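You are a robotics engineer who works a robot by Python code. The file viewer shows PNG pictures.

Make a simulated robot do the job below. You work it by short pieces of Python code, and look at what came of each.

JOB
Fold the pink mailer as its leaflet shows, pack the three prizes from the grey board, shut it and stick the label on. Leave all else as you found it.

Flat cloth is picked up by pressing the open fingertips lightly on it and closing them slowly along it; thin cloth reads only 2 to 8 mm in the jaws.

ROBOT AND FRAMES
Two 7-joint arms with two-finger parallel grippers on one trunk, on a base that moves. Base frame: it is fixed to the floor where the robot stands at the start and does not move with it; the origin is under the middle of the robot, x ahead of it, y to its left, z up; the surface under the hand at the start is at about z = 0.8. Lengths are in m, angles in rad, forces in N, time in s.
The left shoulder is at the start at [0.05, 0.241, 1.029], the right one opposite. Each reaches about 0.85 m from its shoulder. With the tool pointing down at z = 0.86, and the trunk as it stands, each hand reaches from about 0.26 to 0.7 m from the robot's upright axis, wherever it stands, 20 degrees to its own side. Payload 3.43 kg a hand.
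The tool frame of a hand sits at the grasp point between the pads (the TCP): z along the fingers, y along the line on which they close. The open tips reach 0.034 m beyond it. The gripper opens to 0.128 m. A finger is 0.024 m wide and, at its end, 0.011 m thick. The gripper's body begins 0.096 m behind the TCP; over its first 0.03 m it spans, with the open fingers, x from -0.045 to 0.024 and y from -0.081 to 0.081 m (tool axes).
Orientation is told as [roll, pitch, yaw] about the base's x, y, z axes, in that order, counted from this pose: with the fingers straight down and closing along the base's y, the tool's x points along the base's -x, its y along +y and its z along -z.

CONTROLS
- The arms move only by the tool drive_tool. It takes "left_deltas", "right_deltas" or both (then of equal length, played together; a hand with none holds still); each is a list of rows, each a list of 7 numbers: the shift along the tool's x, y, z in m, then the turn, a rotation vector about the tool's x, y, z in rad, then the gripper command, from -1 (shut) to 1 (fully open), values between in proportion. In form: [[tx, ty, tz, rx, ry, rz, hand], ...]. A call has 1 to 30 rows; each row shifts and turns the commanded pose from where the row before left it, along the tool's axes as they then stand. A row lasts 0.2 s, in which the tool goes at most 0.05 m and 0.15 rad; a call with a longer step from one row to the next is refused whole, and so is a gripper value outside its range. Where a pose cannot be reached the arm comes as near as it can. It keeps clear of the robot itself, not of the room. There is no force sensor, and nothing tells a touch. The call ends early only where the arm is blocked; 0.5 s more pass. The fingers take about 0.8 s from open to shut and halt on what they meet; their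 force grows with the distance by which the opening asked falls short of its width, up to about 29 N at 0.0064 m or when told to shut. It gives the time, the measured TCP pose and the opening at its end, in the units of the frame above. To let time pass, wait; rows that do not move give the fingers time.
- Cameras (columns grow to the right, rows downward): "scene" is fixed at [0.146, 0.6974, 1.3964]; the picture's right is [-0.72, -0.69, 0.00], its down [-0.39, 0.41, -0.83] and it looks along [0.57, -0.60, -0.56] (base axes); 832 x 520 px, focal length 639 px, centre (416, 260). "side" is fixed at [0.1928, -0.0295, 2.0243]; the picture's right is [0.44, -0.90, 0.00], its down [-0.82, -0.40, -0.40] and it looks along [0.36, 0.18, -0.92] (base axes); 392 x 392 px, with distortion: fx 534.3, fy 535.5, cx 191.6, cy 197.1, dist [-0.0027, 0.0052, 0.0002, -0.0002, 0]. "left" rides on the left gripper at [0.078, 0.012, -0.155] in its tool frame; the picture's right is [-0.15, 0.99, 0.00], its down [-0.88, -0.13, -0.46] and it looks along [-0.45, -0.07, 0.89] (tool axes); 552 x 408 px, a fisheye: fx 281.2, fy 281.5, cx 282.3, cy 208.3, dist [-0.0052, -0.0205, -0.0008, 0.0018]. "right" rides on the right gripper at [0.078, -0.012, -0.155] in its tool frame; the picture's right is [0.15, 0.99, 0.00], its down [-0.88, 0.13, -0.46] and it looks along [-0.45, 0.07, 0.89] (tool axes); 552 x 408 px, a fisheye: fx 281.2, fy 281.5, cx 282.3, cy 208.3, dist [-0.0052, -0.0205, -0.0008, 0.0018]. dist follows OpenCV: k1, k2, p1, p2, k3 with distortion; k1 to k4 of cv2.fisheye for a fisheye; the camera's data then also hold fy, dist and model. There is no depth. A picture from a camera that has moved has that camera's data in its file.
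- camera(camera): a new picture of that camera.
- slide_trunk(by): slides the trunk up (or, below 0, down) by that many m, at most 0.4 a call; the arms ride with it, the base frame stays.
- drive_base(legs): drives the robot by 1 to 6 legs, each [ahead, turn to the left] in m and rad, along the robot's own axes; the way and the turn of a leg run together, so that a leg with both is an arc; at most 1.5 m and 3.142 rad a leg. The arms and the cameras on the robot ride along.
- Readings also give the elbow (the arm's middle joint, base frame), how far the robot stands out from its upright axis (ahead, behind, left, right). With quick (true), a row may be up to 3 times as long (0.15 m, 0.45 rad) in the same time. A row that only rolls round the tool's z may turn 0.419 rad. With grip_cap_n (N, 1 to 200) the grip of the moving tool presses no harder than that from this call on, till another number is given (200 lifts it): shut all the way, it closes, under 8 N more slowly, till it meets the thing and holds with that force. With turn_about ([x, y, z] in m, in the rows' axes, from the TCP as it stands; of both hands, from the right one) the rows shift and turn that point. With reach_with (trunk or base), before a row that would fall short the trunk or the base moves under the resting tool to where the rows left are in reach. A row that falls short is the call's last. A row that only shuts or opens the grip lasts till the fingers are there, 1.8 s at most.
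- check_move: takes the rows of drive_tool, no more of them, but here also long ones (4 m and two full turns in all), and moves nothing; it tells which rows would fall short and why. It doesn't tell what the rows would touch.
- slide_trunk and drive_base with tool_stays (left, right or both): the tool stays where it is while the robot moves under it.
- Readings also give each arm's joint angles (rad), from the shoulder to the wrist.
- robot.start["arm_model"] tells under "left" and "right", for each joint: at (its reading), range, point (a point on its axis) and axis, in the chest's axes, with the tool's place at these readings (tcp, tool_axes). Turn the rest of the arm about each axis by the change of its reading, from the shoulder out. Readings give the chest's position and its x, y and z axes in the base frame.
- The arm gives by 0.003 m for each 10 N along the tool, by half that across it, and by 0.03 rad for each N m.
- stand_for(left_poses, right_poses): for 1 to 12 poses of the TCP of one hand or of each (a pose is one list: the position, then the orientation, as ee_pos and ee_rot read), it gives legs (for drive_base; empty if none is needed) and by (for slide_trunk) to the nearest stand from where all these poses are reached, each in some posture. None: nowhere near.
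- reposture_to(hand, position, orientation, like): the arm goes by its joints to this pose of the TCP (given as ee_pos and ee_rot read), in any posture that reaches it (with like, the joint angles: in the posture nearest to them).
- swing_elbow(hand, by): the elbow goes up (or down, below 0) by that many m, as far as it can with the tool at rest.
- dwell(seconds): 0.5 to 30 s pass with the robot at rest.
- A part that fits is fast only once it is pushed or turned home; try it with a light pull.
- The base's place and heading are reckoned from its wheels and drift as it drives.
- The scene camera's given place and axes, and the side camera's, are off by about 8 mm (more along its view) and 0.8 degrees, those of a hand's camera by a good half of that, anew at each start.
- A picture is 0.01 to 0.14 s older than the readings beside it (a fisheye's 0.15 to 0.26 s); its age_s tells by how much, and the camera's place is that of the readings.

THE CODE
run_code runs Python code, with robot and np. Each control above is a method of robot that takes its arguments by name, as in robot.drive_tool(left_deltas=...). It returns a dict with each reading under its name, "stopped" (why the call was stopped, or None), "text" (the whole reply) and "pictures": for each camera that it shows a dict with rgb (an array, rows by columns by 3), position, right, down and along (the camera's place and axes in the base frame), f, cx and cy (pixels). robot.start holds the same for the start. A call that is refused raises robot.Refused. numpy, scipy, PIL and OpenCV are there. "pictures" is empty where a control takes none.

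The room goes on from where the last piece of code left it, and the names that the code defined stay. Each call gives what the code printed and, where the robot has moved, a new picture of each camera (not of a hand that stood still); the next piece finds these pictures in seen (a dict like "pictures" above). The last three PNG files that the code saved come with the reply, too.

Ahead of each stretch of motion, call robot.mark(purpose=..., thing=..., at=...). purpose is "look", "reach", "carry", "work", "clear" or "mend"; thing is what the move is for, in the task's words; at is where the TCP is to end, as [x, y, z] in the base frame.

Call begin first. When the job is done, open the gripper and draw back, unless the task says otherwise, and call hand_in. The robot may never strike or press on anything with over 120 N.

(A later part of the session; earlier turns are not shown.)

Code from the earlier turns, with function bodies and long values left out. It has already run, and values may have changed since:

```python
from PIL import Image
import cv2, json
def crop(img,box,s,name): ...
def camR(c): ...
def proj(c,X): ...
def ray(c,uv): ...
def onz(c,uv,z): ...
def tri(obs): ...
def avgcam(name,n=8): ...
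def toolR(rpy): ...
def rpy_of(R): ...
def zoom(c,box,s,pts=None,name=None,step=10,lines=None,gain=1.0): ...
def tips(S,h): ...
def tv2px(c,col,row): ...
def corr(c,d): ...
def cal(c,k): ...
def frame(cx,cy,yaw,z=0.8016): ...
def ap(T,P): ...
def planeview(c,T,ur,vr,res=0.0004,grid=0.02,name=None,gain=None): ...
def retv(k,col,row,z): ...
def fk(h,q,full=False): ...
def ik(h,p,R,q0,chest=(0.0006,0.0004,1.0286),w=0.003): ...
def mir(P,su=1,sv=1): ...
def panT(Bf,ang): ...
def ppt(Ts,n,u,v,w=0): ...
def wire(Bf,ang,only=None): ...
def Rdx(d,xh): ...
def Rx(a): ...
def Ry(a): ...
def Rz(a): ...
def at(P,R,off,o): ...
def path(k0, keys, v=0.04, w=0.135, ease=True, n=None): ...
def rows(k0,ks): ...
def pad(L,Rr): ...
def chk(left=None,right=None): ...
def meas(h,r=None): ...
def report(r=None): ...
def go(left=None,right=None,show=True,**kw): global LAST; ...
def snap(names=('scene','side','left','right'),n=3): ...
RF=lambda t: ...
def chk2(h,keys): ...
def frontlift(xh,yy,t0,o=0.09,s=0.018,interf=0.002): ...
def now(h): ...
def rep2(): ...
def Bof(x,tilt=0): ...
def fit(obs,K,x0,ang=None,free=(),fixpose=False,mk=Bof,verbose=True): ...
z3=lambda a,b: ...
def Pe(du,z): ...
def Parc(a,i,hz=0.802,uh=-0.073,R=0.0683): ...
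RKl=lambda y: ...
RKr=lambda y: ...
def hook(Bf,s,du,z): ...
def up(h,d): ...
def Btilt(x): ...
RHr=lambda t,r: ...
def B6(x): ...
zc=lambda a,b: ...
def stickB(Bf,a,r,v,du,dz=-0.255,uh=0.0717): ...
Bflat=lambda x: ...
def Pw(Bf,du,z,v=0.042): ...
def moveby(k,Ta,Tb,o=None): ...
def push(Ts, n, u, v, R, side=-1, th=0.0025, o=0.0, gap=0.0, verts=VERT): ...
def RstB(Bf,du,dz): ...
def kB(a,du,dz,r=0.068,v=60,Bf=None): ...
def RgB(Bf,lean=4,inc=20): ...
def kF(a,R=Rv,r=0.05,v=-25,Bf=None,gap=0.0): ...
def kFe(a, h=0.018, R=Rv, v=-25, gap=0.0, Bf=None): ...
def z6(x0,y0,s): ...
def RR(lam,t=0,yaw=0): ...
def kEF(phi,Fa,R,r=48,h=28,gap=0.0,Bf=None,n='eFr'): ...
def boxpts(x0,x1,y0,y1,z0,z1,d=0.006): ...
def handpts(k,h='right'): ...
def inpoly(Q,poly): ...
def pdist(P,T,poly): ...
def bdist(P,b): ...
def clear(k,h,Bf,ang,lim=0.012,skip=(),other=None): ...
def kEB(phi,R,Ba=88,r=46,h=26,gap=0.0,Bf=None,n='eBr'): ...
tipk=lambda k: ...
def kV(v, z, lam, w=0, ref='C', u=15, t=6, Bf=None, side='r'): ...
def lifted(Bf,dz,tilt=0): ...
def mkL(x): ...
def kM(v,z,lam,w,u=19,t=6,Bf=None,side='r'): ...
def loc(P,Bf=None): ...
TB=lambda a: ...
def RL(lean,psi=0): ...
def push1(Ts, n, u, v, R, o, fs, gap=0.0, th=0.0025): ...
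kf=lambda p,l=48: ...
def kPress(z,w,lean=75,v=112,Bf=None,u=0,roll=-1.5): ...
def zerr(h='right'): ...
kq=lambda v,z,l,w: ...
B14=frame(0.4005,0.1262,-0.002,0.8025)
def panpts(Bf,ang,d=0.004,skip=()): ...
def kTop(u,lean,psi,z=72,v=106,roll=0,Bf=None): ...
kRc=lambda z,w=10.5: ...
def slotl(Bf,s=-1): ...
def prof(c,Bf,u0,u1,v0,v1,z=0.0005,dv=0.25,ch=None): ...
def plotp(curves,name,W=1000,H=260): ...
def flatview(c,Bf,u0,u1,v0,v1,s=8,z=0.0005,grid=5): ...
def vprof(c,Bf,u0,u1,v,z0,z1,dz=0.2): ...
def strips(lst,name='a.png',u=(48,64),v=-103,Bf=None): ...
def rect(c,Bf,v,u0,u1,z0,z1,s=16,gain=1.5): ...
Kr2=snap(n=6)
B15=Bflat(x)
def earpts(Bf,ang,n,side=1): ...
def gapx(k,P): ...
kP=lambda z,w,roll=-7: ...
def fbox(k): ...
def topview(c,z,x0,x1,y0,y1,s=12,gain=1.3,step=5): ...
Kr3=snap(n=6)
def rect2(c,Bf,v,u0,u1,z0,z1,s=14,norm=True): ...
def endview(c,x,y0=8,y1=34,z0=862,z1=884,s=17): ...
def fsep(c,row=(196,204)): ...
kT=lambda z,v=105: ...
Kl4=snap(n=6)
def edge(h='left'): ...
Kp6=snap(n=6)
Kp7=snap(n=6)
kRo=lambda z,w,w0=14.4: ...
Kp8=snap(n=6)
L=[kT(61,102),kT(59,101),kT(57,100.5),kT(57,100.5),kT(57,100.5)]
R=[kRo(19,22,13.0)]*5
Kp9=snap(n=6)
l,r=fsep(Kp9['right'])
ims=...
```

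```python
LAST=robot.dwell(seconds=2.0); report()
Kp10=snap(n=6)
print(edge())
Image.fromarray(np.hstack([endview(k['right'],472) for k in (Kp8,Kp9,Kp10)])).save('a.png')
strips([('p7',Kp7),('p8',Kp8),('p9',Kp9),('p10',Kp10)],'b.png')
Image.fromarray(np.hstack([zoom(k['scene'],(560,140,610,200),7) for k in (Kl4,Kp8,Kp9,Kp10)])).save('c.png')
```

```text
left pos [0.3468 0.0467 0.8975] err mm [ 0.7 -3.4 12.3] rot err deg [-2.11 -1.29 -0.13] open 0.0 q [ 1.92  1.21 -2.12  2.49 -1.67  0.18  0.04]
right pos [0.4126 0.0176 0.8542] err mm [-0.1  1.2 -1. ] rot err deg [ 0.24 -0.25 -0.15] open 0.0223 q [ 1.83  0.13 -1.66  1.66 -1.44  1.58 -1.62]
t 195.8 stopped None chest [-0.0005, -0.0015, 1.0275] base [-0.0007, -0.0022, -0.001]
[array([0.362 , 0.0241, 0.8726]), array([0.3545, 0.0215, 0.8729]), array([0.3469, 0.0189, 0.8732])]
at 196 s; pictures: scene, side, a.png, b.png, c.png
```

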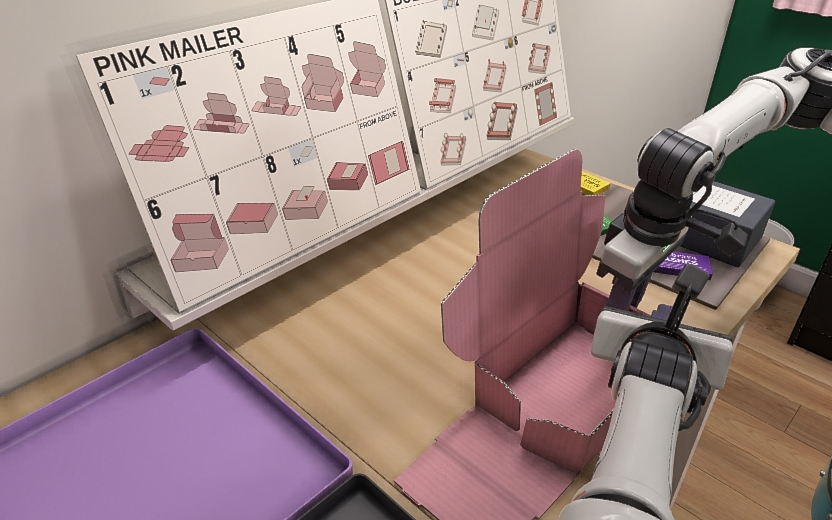

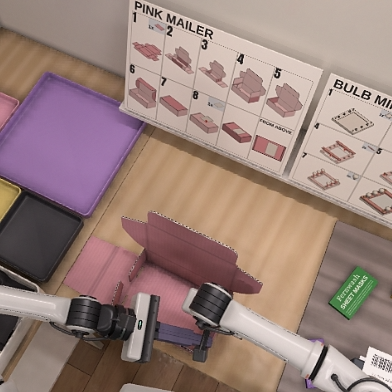

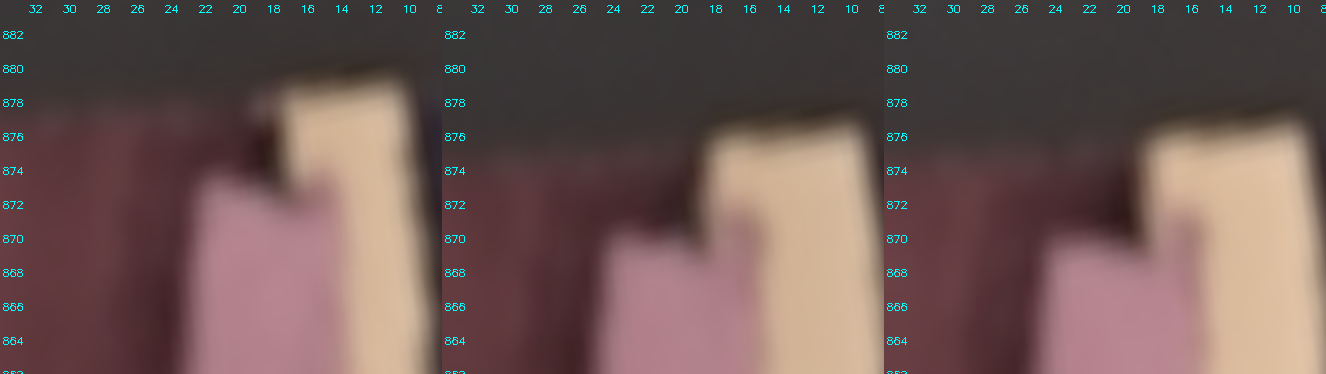

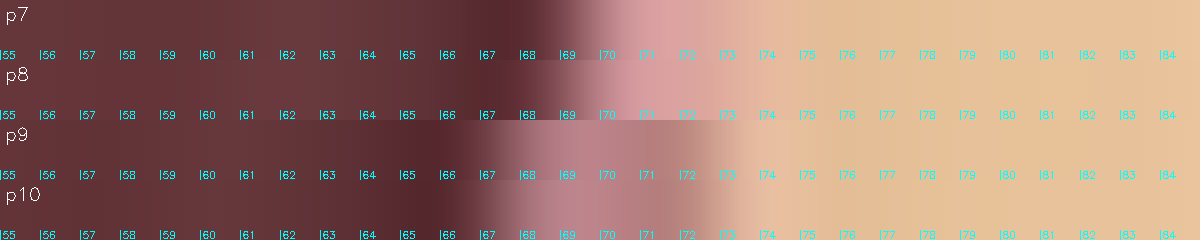

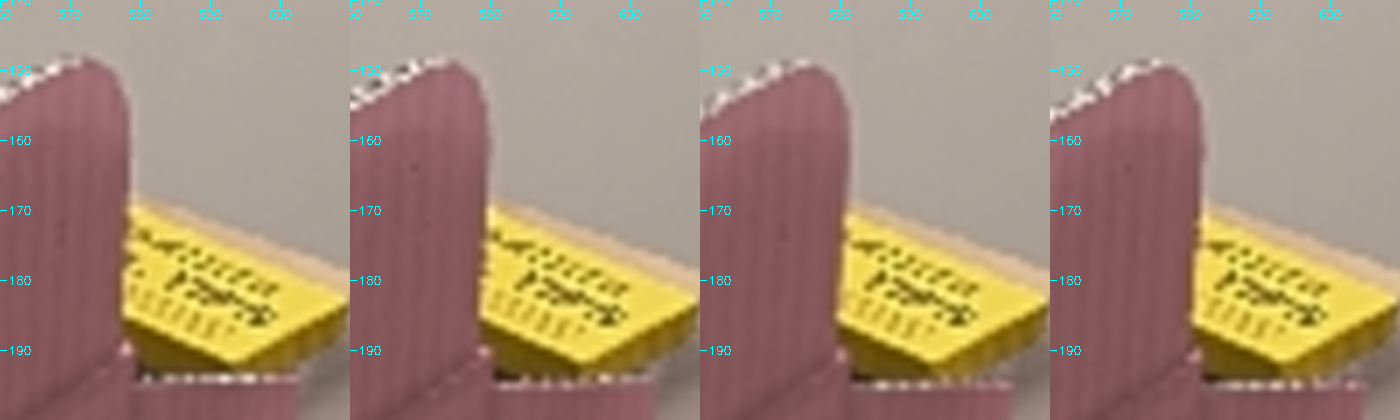

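```python
K=Kp10
zoom(K['scene'],(430,335,600,490),7,name='a.png',gain=1.2)
zoom(K['scene'],(380,420,560,520),7,name='b.png',gain=1.2)
zoom(K['side'],(60,200,280,340),6,name='c.png',gain=1.2)
```

```text
at 196 s; pictures: a.png, b.png, c.png
```

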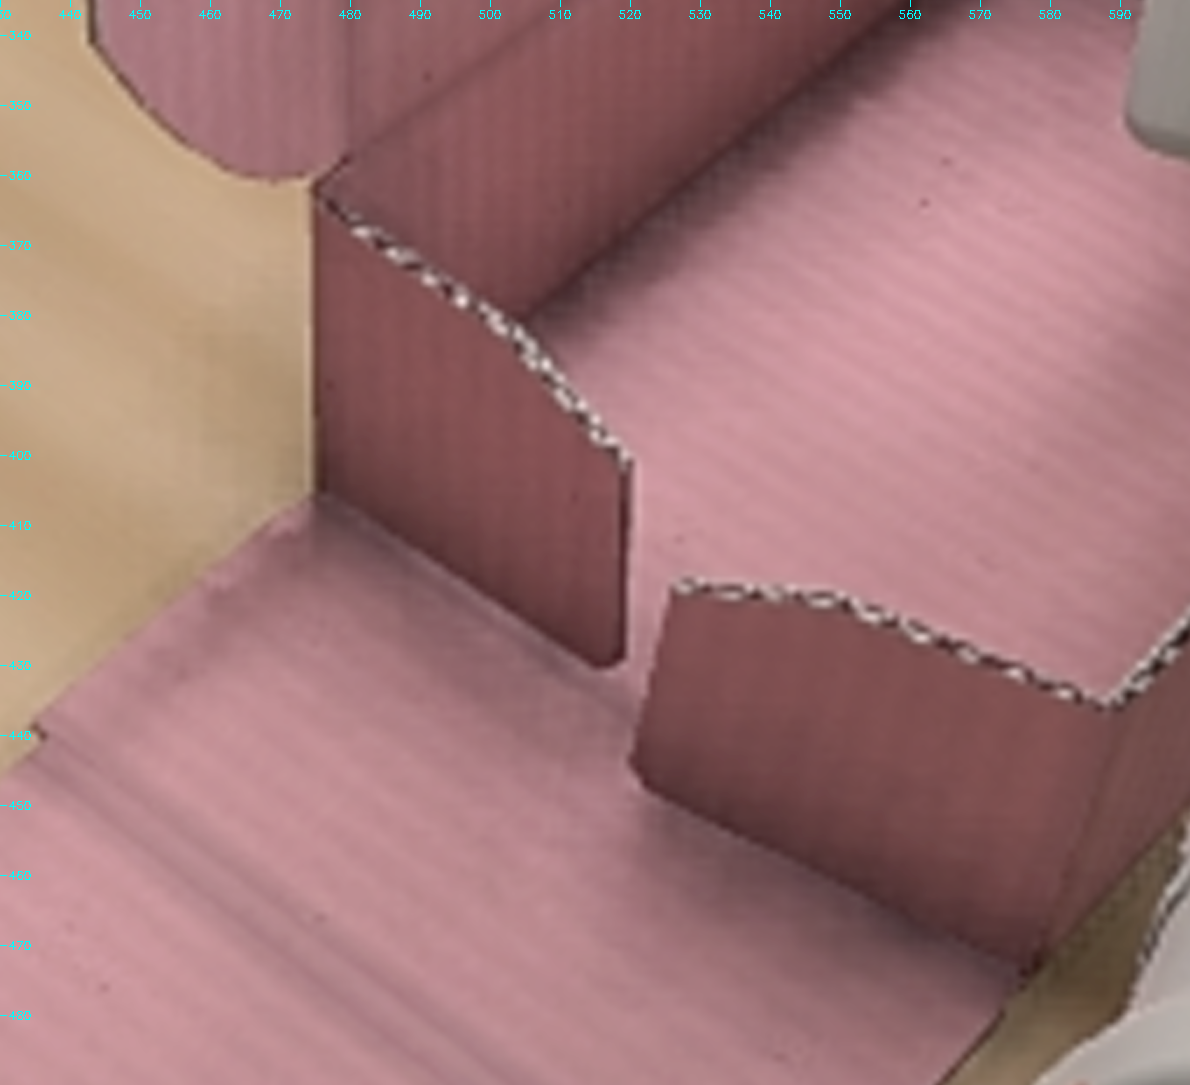

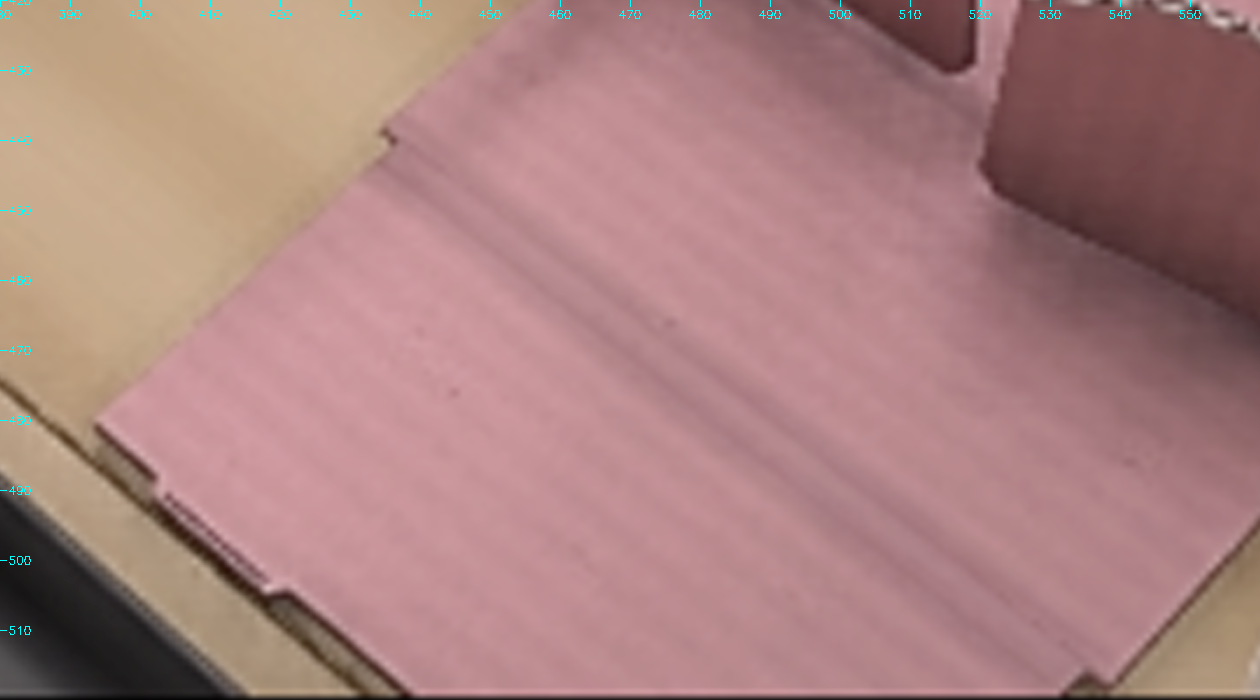

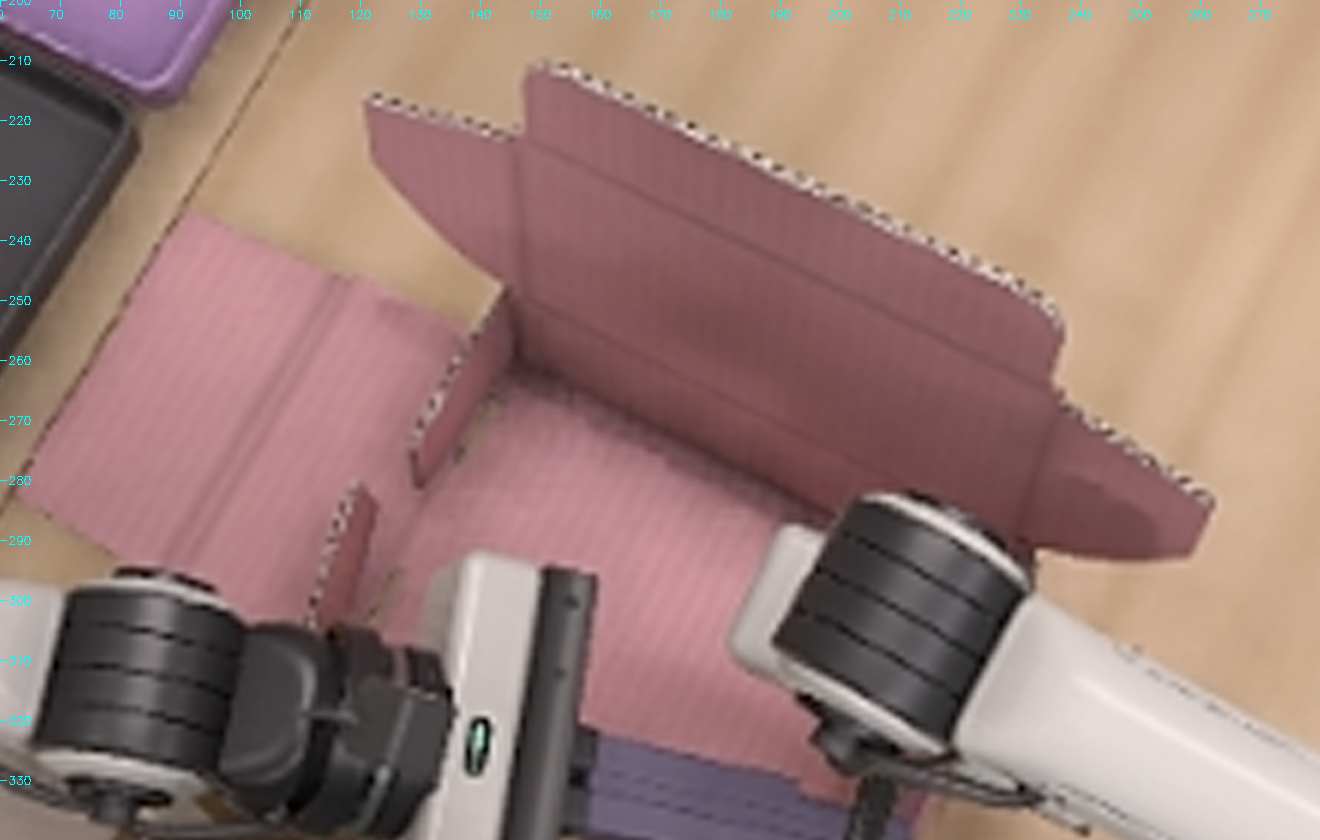

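```python
R=[kM(110.4,19,-5,22,u=16,Bf=B14),kRc(19,22),kRc(19,22)]
robot.mark(purpose='work',thing='right inner wall of the pink mailer',at=list(R[-1][0]))
go(None,R)
Kp11=snap(n=6)
print(edge())
Image.fromarray(np.hstack([endview(k['right'],472) for k in (Kp8,Kp10,Kp11)])).save('a.png')
ims=[zoom(k['right'],(250,150,340,310),5,gain=1.5) for k in (Kr3,Kp10,Kp11)]
Image.fromarray(np.hstack(ims)).save('b.png')
ims=[np.hstack([rect2(k['left'],B15,-104,30,78,-12,16) for k in (Kp10,Kp11)]),np.hstack([rect2(k['scene'],B15,-104,30,78,-12,16) for k in (Kp10,Kp11)])]
Image.fromarray(np.vstack(ims)).save('c.png')
```

```text
>> ["right joints allow a turn about the tool's z of: [5.061, -1.396]"]
left pos [0.3468 0.0467 0.8975] err mm [ 0.7 -3.4 12.3] rot err deg [-2.11 -1.29 -0.13] open 0.0 q [ 1.92  1.21 -2.12  2.49 -1.67  0.18  0.04]
right pos [0.412  0.0218 0.8537] err mm [-0.7  0.9 -1.5] rot err deg [ 0.13 -0.25 -0.16] open 0.0218 q [ 1.82  0.11 -1.66  1.64 -1.44  1.58 -1.62]
t 197.0 stopped None chest [-0.0006, -0.0016, 1.0275] base [-0.0007, -0.0022, -0.001]
[array([0.362 , 0.0241, 0.8726]), array([0.3545, 0.0215, 0.8729]), array([0.3469, 0.0189, 0.8732])]
at 197 s; pictures: scene, right, side, a.png, b.png, c.png
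```

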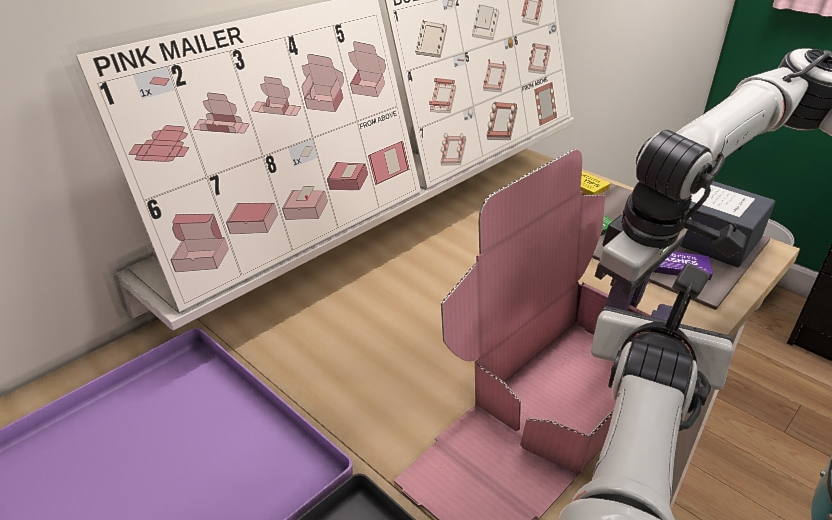

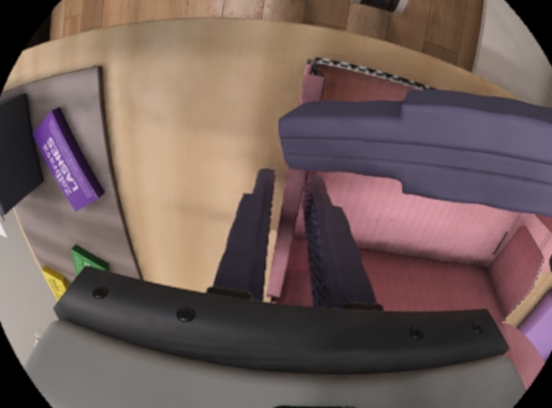

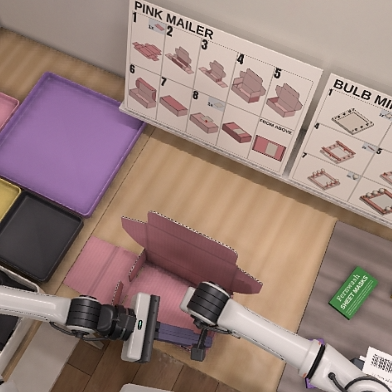

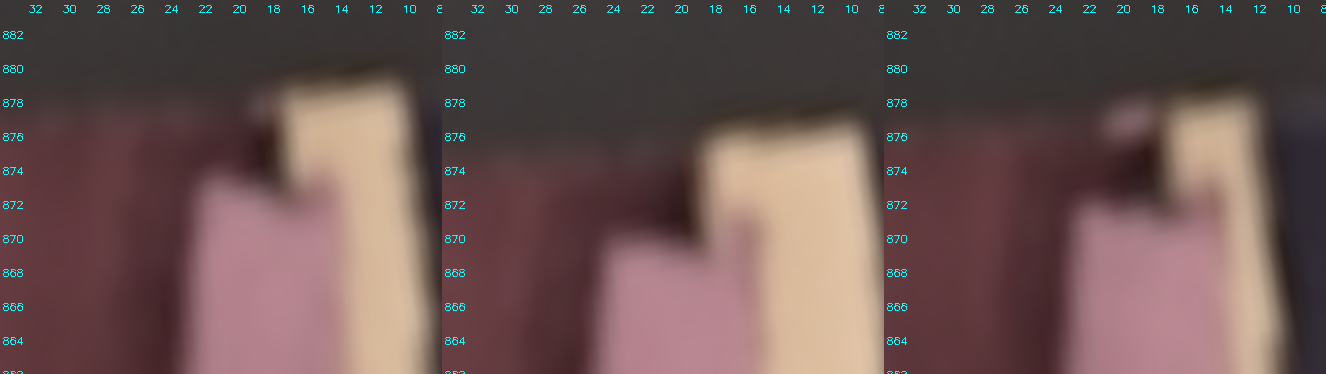

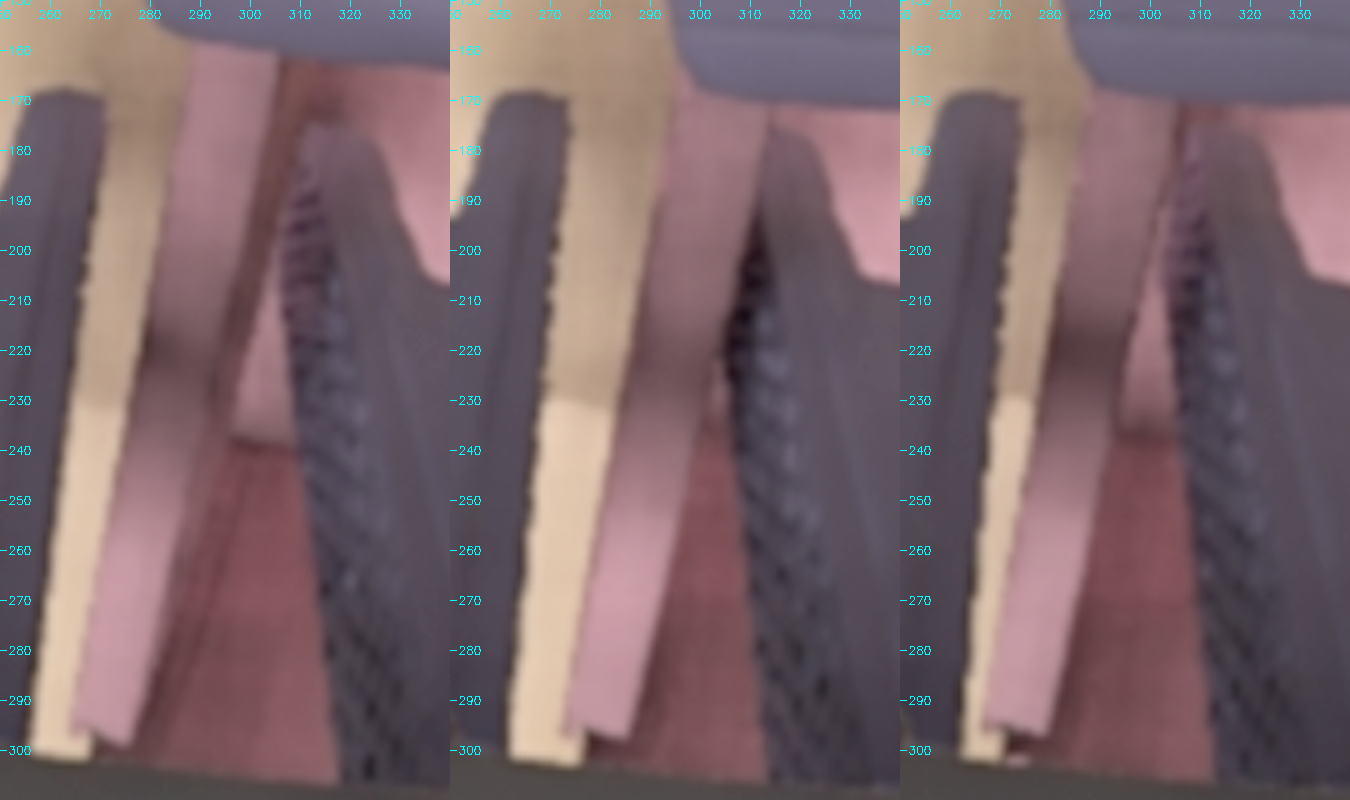

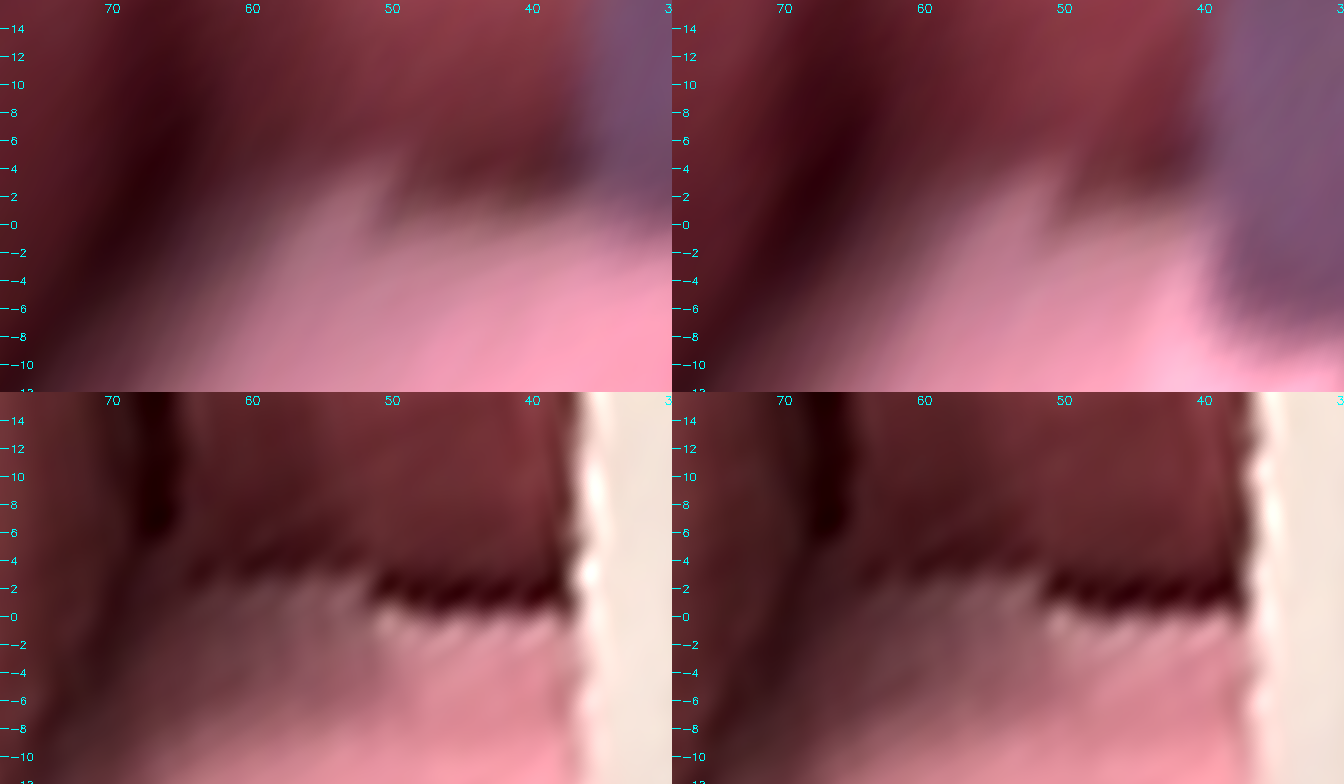

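```python
kIn=lambda vi,w=22,z=19: kM(vi+w/2,z,-5,w,u=16,Bf=B14)
R=[kIn(v) for v in (100,101.5,102.5,103.5,104.5,104.5)]
robot.mark(purpose='work',thing='right inner wall of the pink mailer',at=list(R[-1][0]))
go(None,R)
Kp12=snap(n=6)
print(edge())
Image.fromarray(np.hstack([endview(k['right'],472) for k in (Kp10,Kp11,Kp12)])).save('a.png')
strips([('p8',Kp8),('p10',Kp10),('p11',Kp11),('p12',Kp12)],'b.png')
ims=[np.hstack([rect2(k['left'],B15,-104,30,78,-12,16) for k in (Kp11,Kp12)]),np.hstack([rect2(k['scene'],B15,-104,30,78,-12,16) for k in (Kp11,Kp12)])]
Image.fromarray(np.vstack(ims)).save('c.png')
```

```text
>> ["right joints allow a turn about the tool's z of: [5.061, -1.396]"]
left pos [0.3467 0.0467 0.8974] err mm [ 0.6 -3.4 12.2] rot err deg [-2.23 -1.3  -0.23] open 0.0 q [ 1.92  1.21 -2.12  2.49 -1.67  0.18  0.04]
right pos [0.4123 0.0177 0.8534] err mm [-0.4  4.1 -1.8] rot err deg [ 0.3  -0.42 -0.02] open 0.0224 q [ 1.82  0.13 -1.66  1.66 -1.44  1.57 -1.62]
t 198.3 stopped None chest [-0.0006, -0.0013, 1.0275] base [-0.0007, -0.0022, -0.001]
[array([0.3619, 0.024 , 0.8726]), array([0.3543, 0.0214, 0.8729]), array([0.3468, 0.0188, 0.8732])]
at 198 s; pictures: scene, right, side, a.png, b.png, c.png
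```

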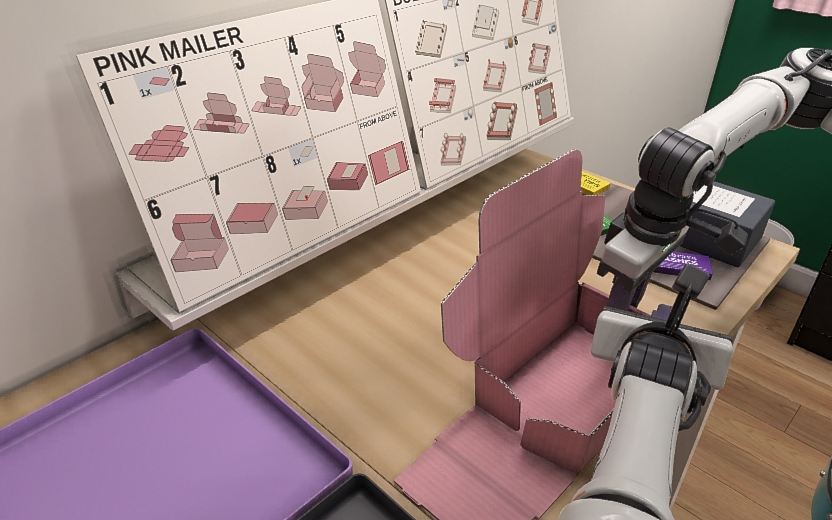

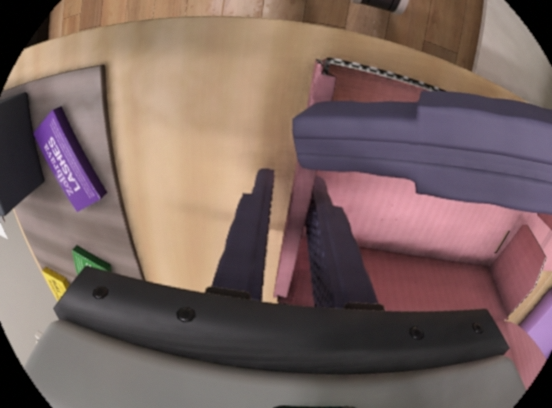

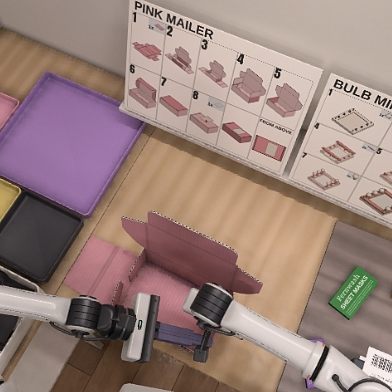

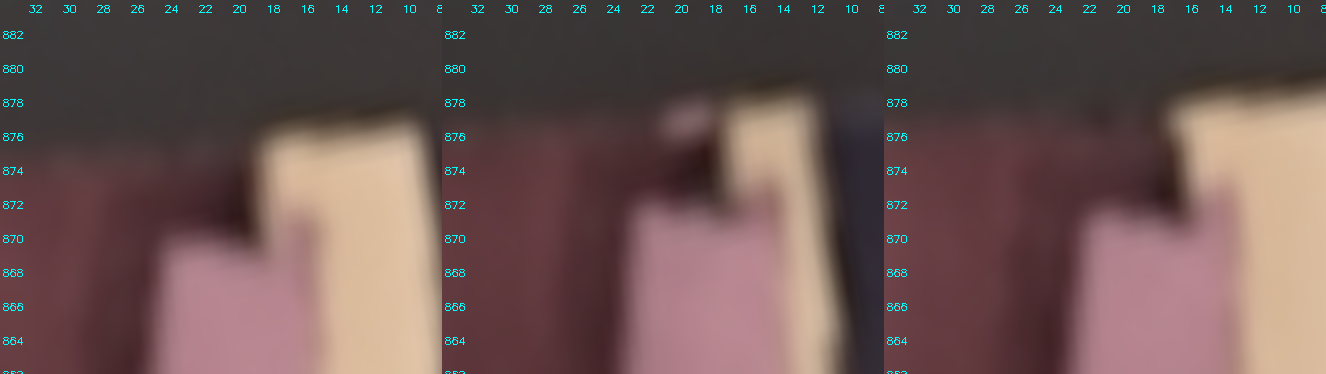

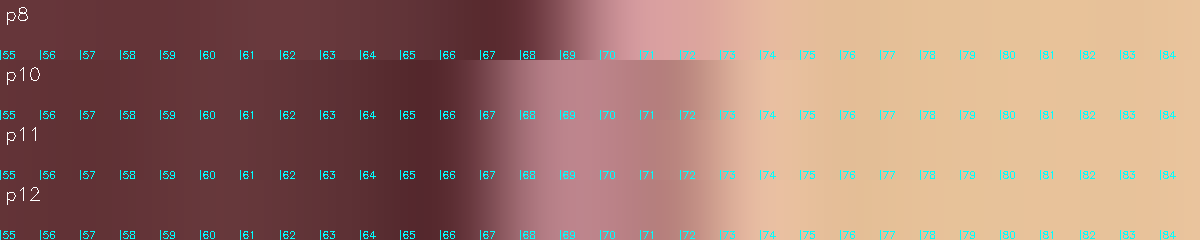

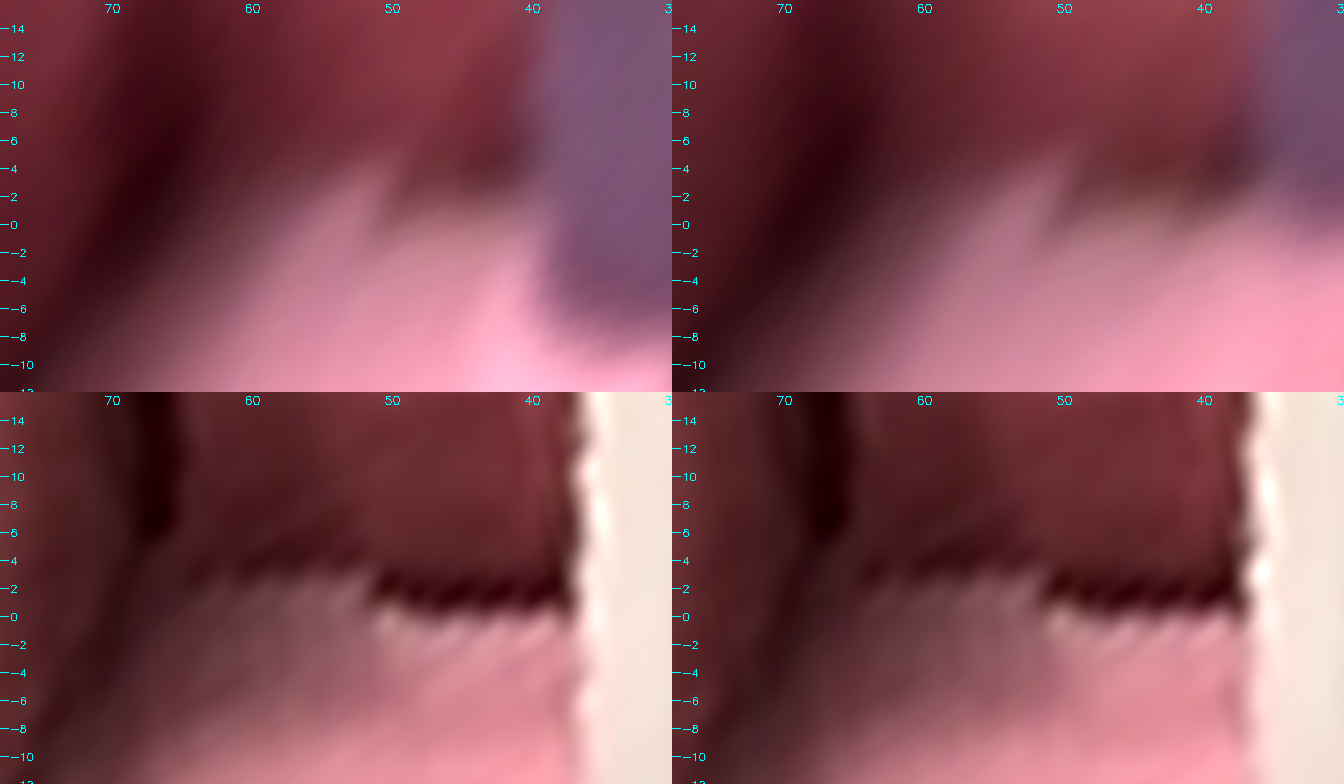

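```python
L=[kT(60,101.5),kT(63,102.5),kT(66,103.5),kT(68,104),kT(70,104),kT(73,104),kT(77,104),kT(78,104),kT(78,104)]
R=[kIn(v) for v in (103.5,103,102,100,97.2,97.2,97.2,97.2,97.2)]
robot.mark(purpose='clear',thing='right inner wall of the pink mailer',at=list(L[-1][0]))
go(L,R)
Kp13=snap(n=6)
print(edge())
Image.fromarray(np.hstack([endview(k['right'],472) for k in (Kp8,Kp11,Kp13)])).save('a.png')
ims=[zoom(k['right'],(250,150,340,310),5,gain=1.5) for k in (Kr3,Kp11,Kp13)]
Image.fromarray(np.hstack(ims)).save('b.png')
ims=[np.hstack([rect2(k['left'],B15,-104,30,78,-12,16) for k in (Kp11,Kp13)]),np.hstack([rect2(k['scene'],B15,-104,30,78,-12,16) for k in (Kp11,Kp13)])]
Image.fromarray(np.vstack(ims)).save('c.png')
```

```text
>> ["left joints allow a turn about the tool's z of: [4.363, -2.967]", "right joints allow a turn about the tool's z of: [5.061, -1.396]"]
left pos [0.3466 0.0466 0.9072] err mm [0.5 0.  1. ] rot err deg [ 0.01 -0.13 -0.09] open 0.0 q [ 1.97  1.2  -2.08  2.49 -1.61  0.26  0.07]
right pos [0.414  0.0215 0.8528] err mm [ 1.3  0.6 -2.4] rot err deg [ 0.07 -0.25 -0.05] open 0.0215 q [ 1.82  0.11 -1.66  1.64 -1.44  1.58 -1.62]
t 200.2 stopped None chest [0.0, -0.0006, 1.0282] base [-0.0007, -0.0022, -0.001]
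[array([0.3613, 0.0249, 0.8812]), array([0.3538, 0.0223, 0.8815]), array([0.3462, 0.0197, 0.8819])]
at 200 s; pictures: scene, right, left, side, a.png, b.png, c.png
```

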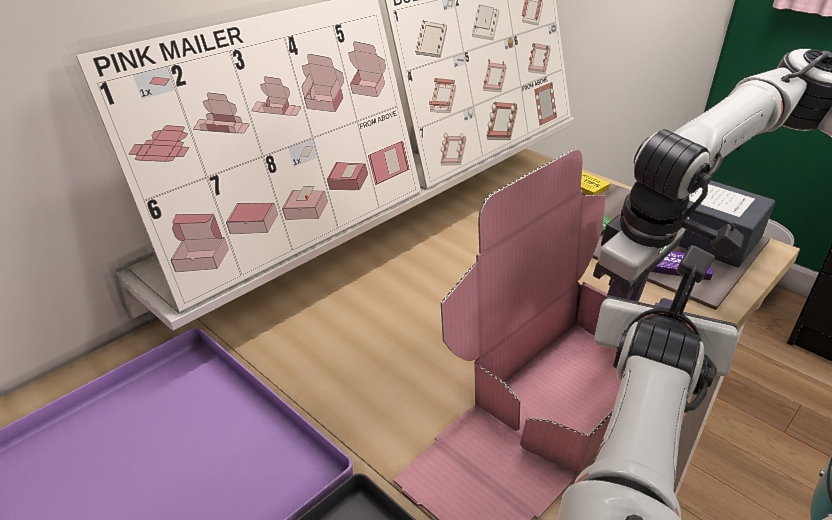

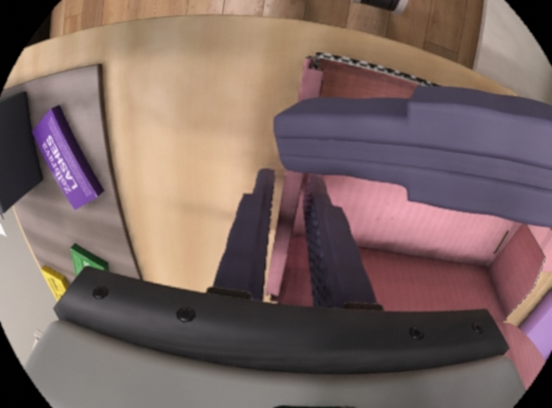

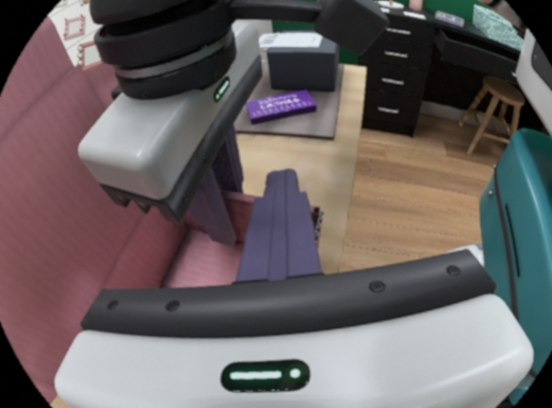

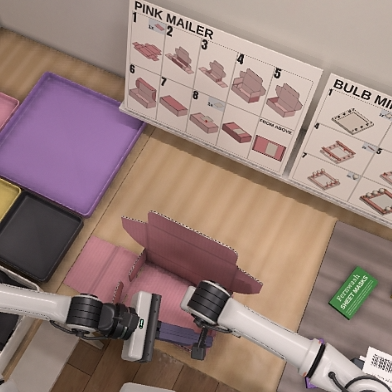

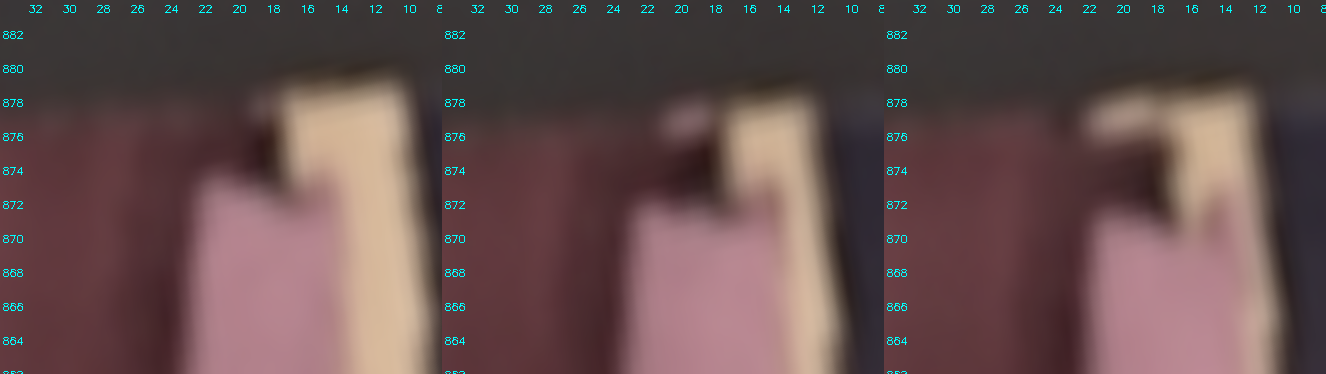

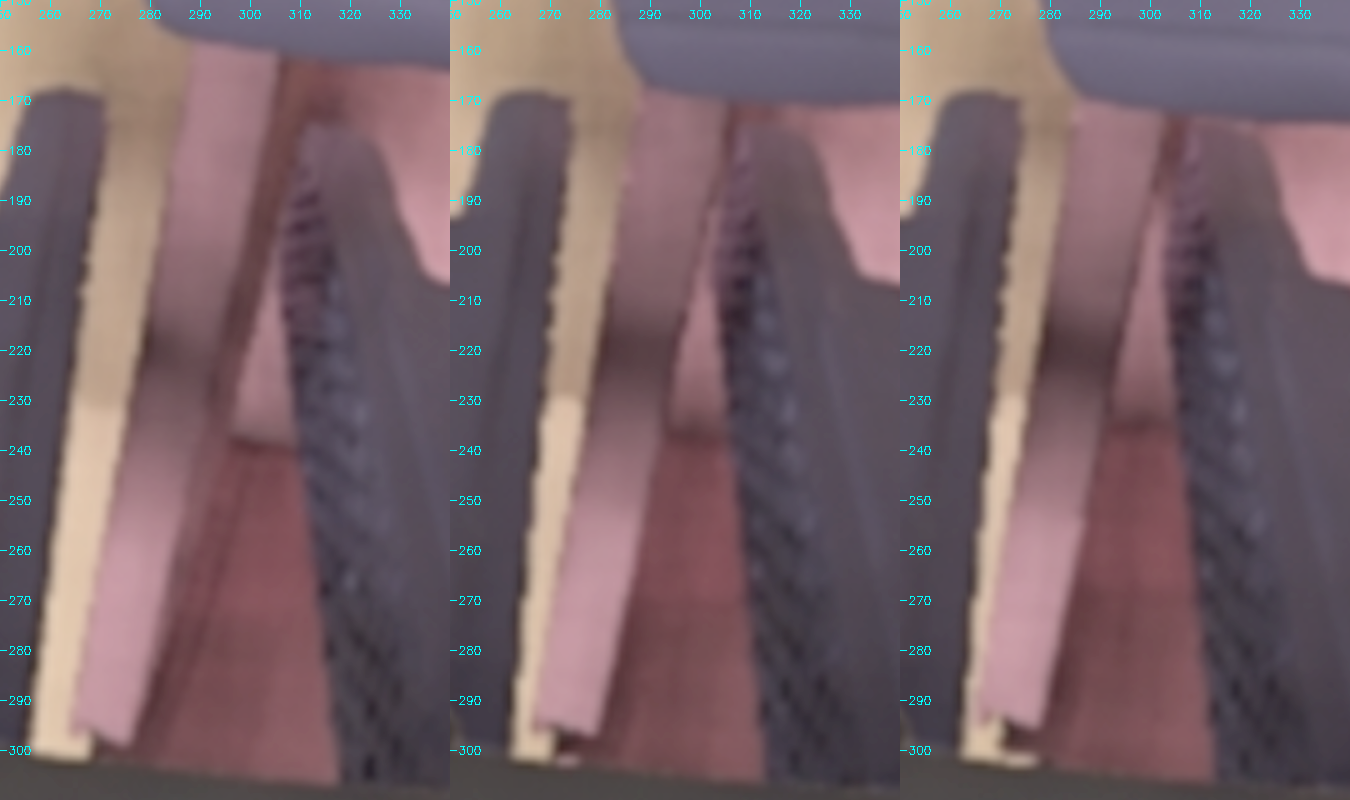

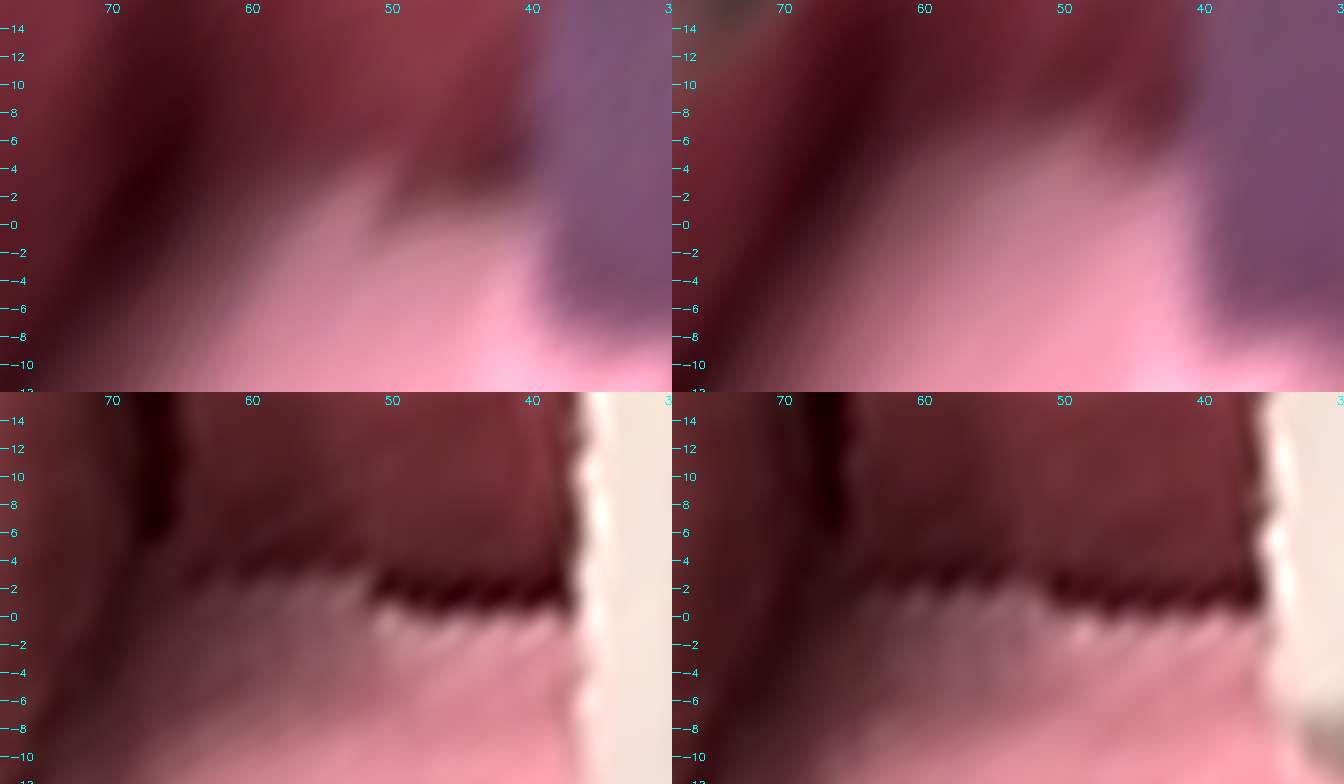

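```python
Image.fromarray(np.hstack([topview(k['right'],873,320,385,0,45,11) for k in (Kl4,Kp11,Kp13)])).save('a.png')
for k in (Kl4,Kp11,Kp13): print(k['right']['position'])
strips([('p8',Kp8),('p11',Kp11),('p13',Kp13)],'b.png')
```

```text
[0.32595001 0.01849841 0.99146871]
[0.32287659 0.01863713 0.99091146]
[0.32497112 0.01873144 0.98991198]
at 200 s; pictures: a.png, b.png
```

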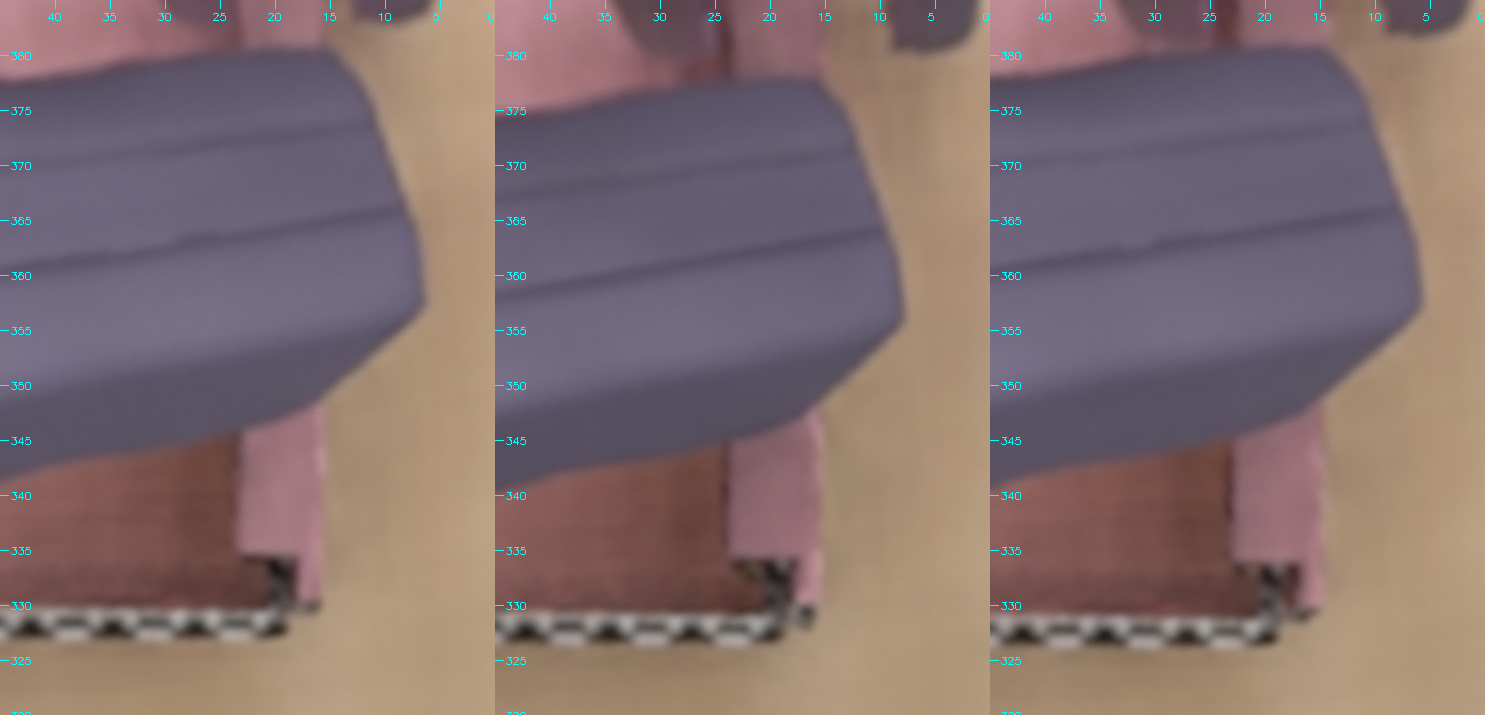

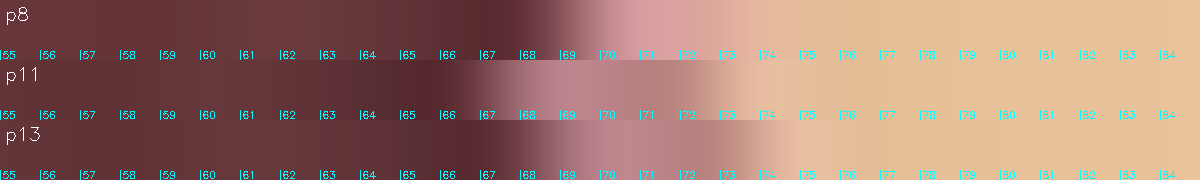

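```python
L=[kT(74,102),kT(70,101.5),kT(66,101),kT(62,100.5),kT(61,100.5),kT(61,100.5)]
robot.mark(purpose='work',thing='right inner wall of the pink mailer',at=list(L[-1][0]))
go(L,None)
Kp14=snap(n=6)
print(edge())
Image.fromarray(np.hstack([endview(k['right'],472) for k in (Kp11,Kp13,Kp14)])).save('a.png')
strips([('p8',Kp8),('p11',Kp11),('p13',Kp13),('p14',Kp14)],'b.png')
ims=[np.hstack([rect2(k['left'],B15,-104,30,78,-12,16) for k in (Kp13,Kp14)]),np.hstack([rect2(k['scene'],B15,-104,30,78,-12,16) for k in (Kp13,Kp14)])]
Image.fromarray(np.vstack(ims)).save('c.png')
```

```text
>> ["left joints allow a turn about the tool's z of: [4.189, -2.967]"]
left pos [0.3472 0.0495 0.8961] err mm [ 1.1 -0.6  6.9] rot err deg [-0.89 -0.78 -0.08] open 0.0 q [ 1.92  1.21 -2.1   2.49 -1.65  0.22  0.04]
right pos [0.4136 0.0215 0.8526] err mm [ 0.9  0.6 -2.6] rot err deg [ 0.07 -0.25 -0.05] open 0.0215 q [ 1.82  0.11 -1.66  1.64 -1.44  1.58 -1.62]
t 201.5 stopped None chest [-0.0005, -0.0005, 1.0284] base [-0.0007, -0.0022, -0.001]
[array([0.3622, 0.0274, 0.8706]), array([0.3547, 0.0248, 0.8709]), array([0.3471, 0.0222, 0.8712])]
at 202 s; pictures: scene, left, side, a.png, b.png, c.png
```

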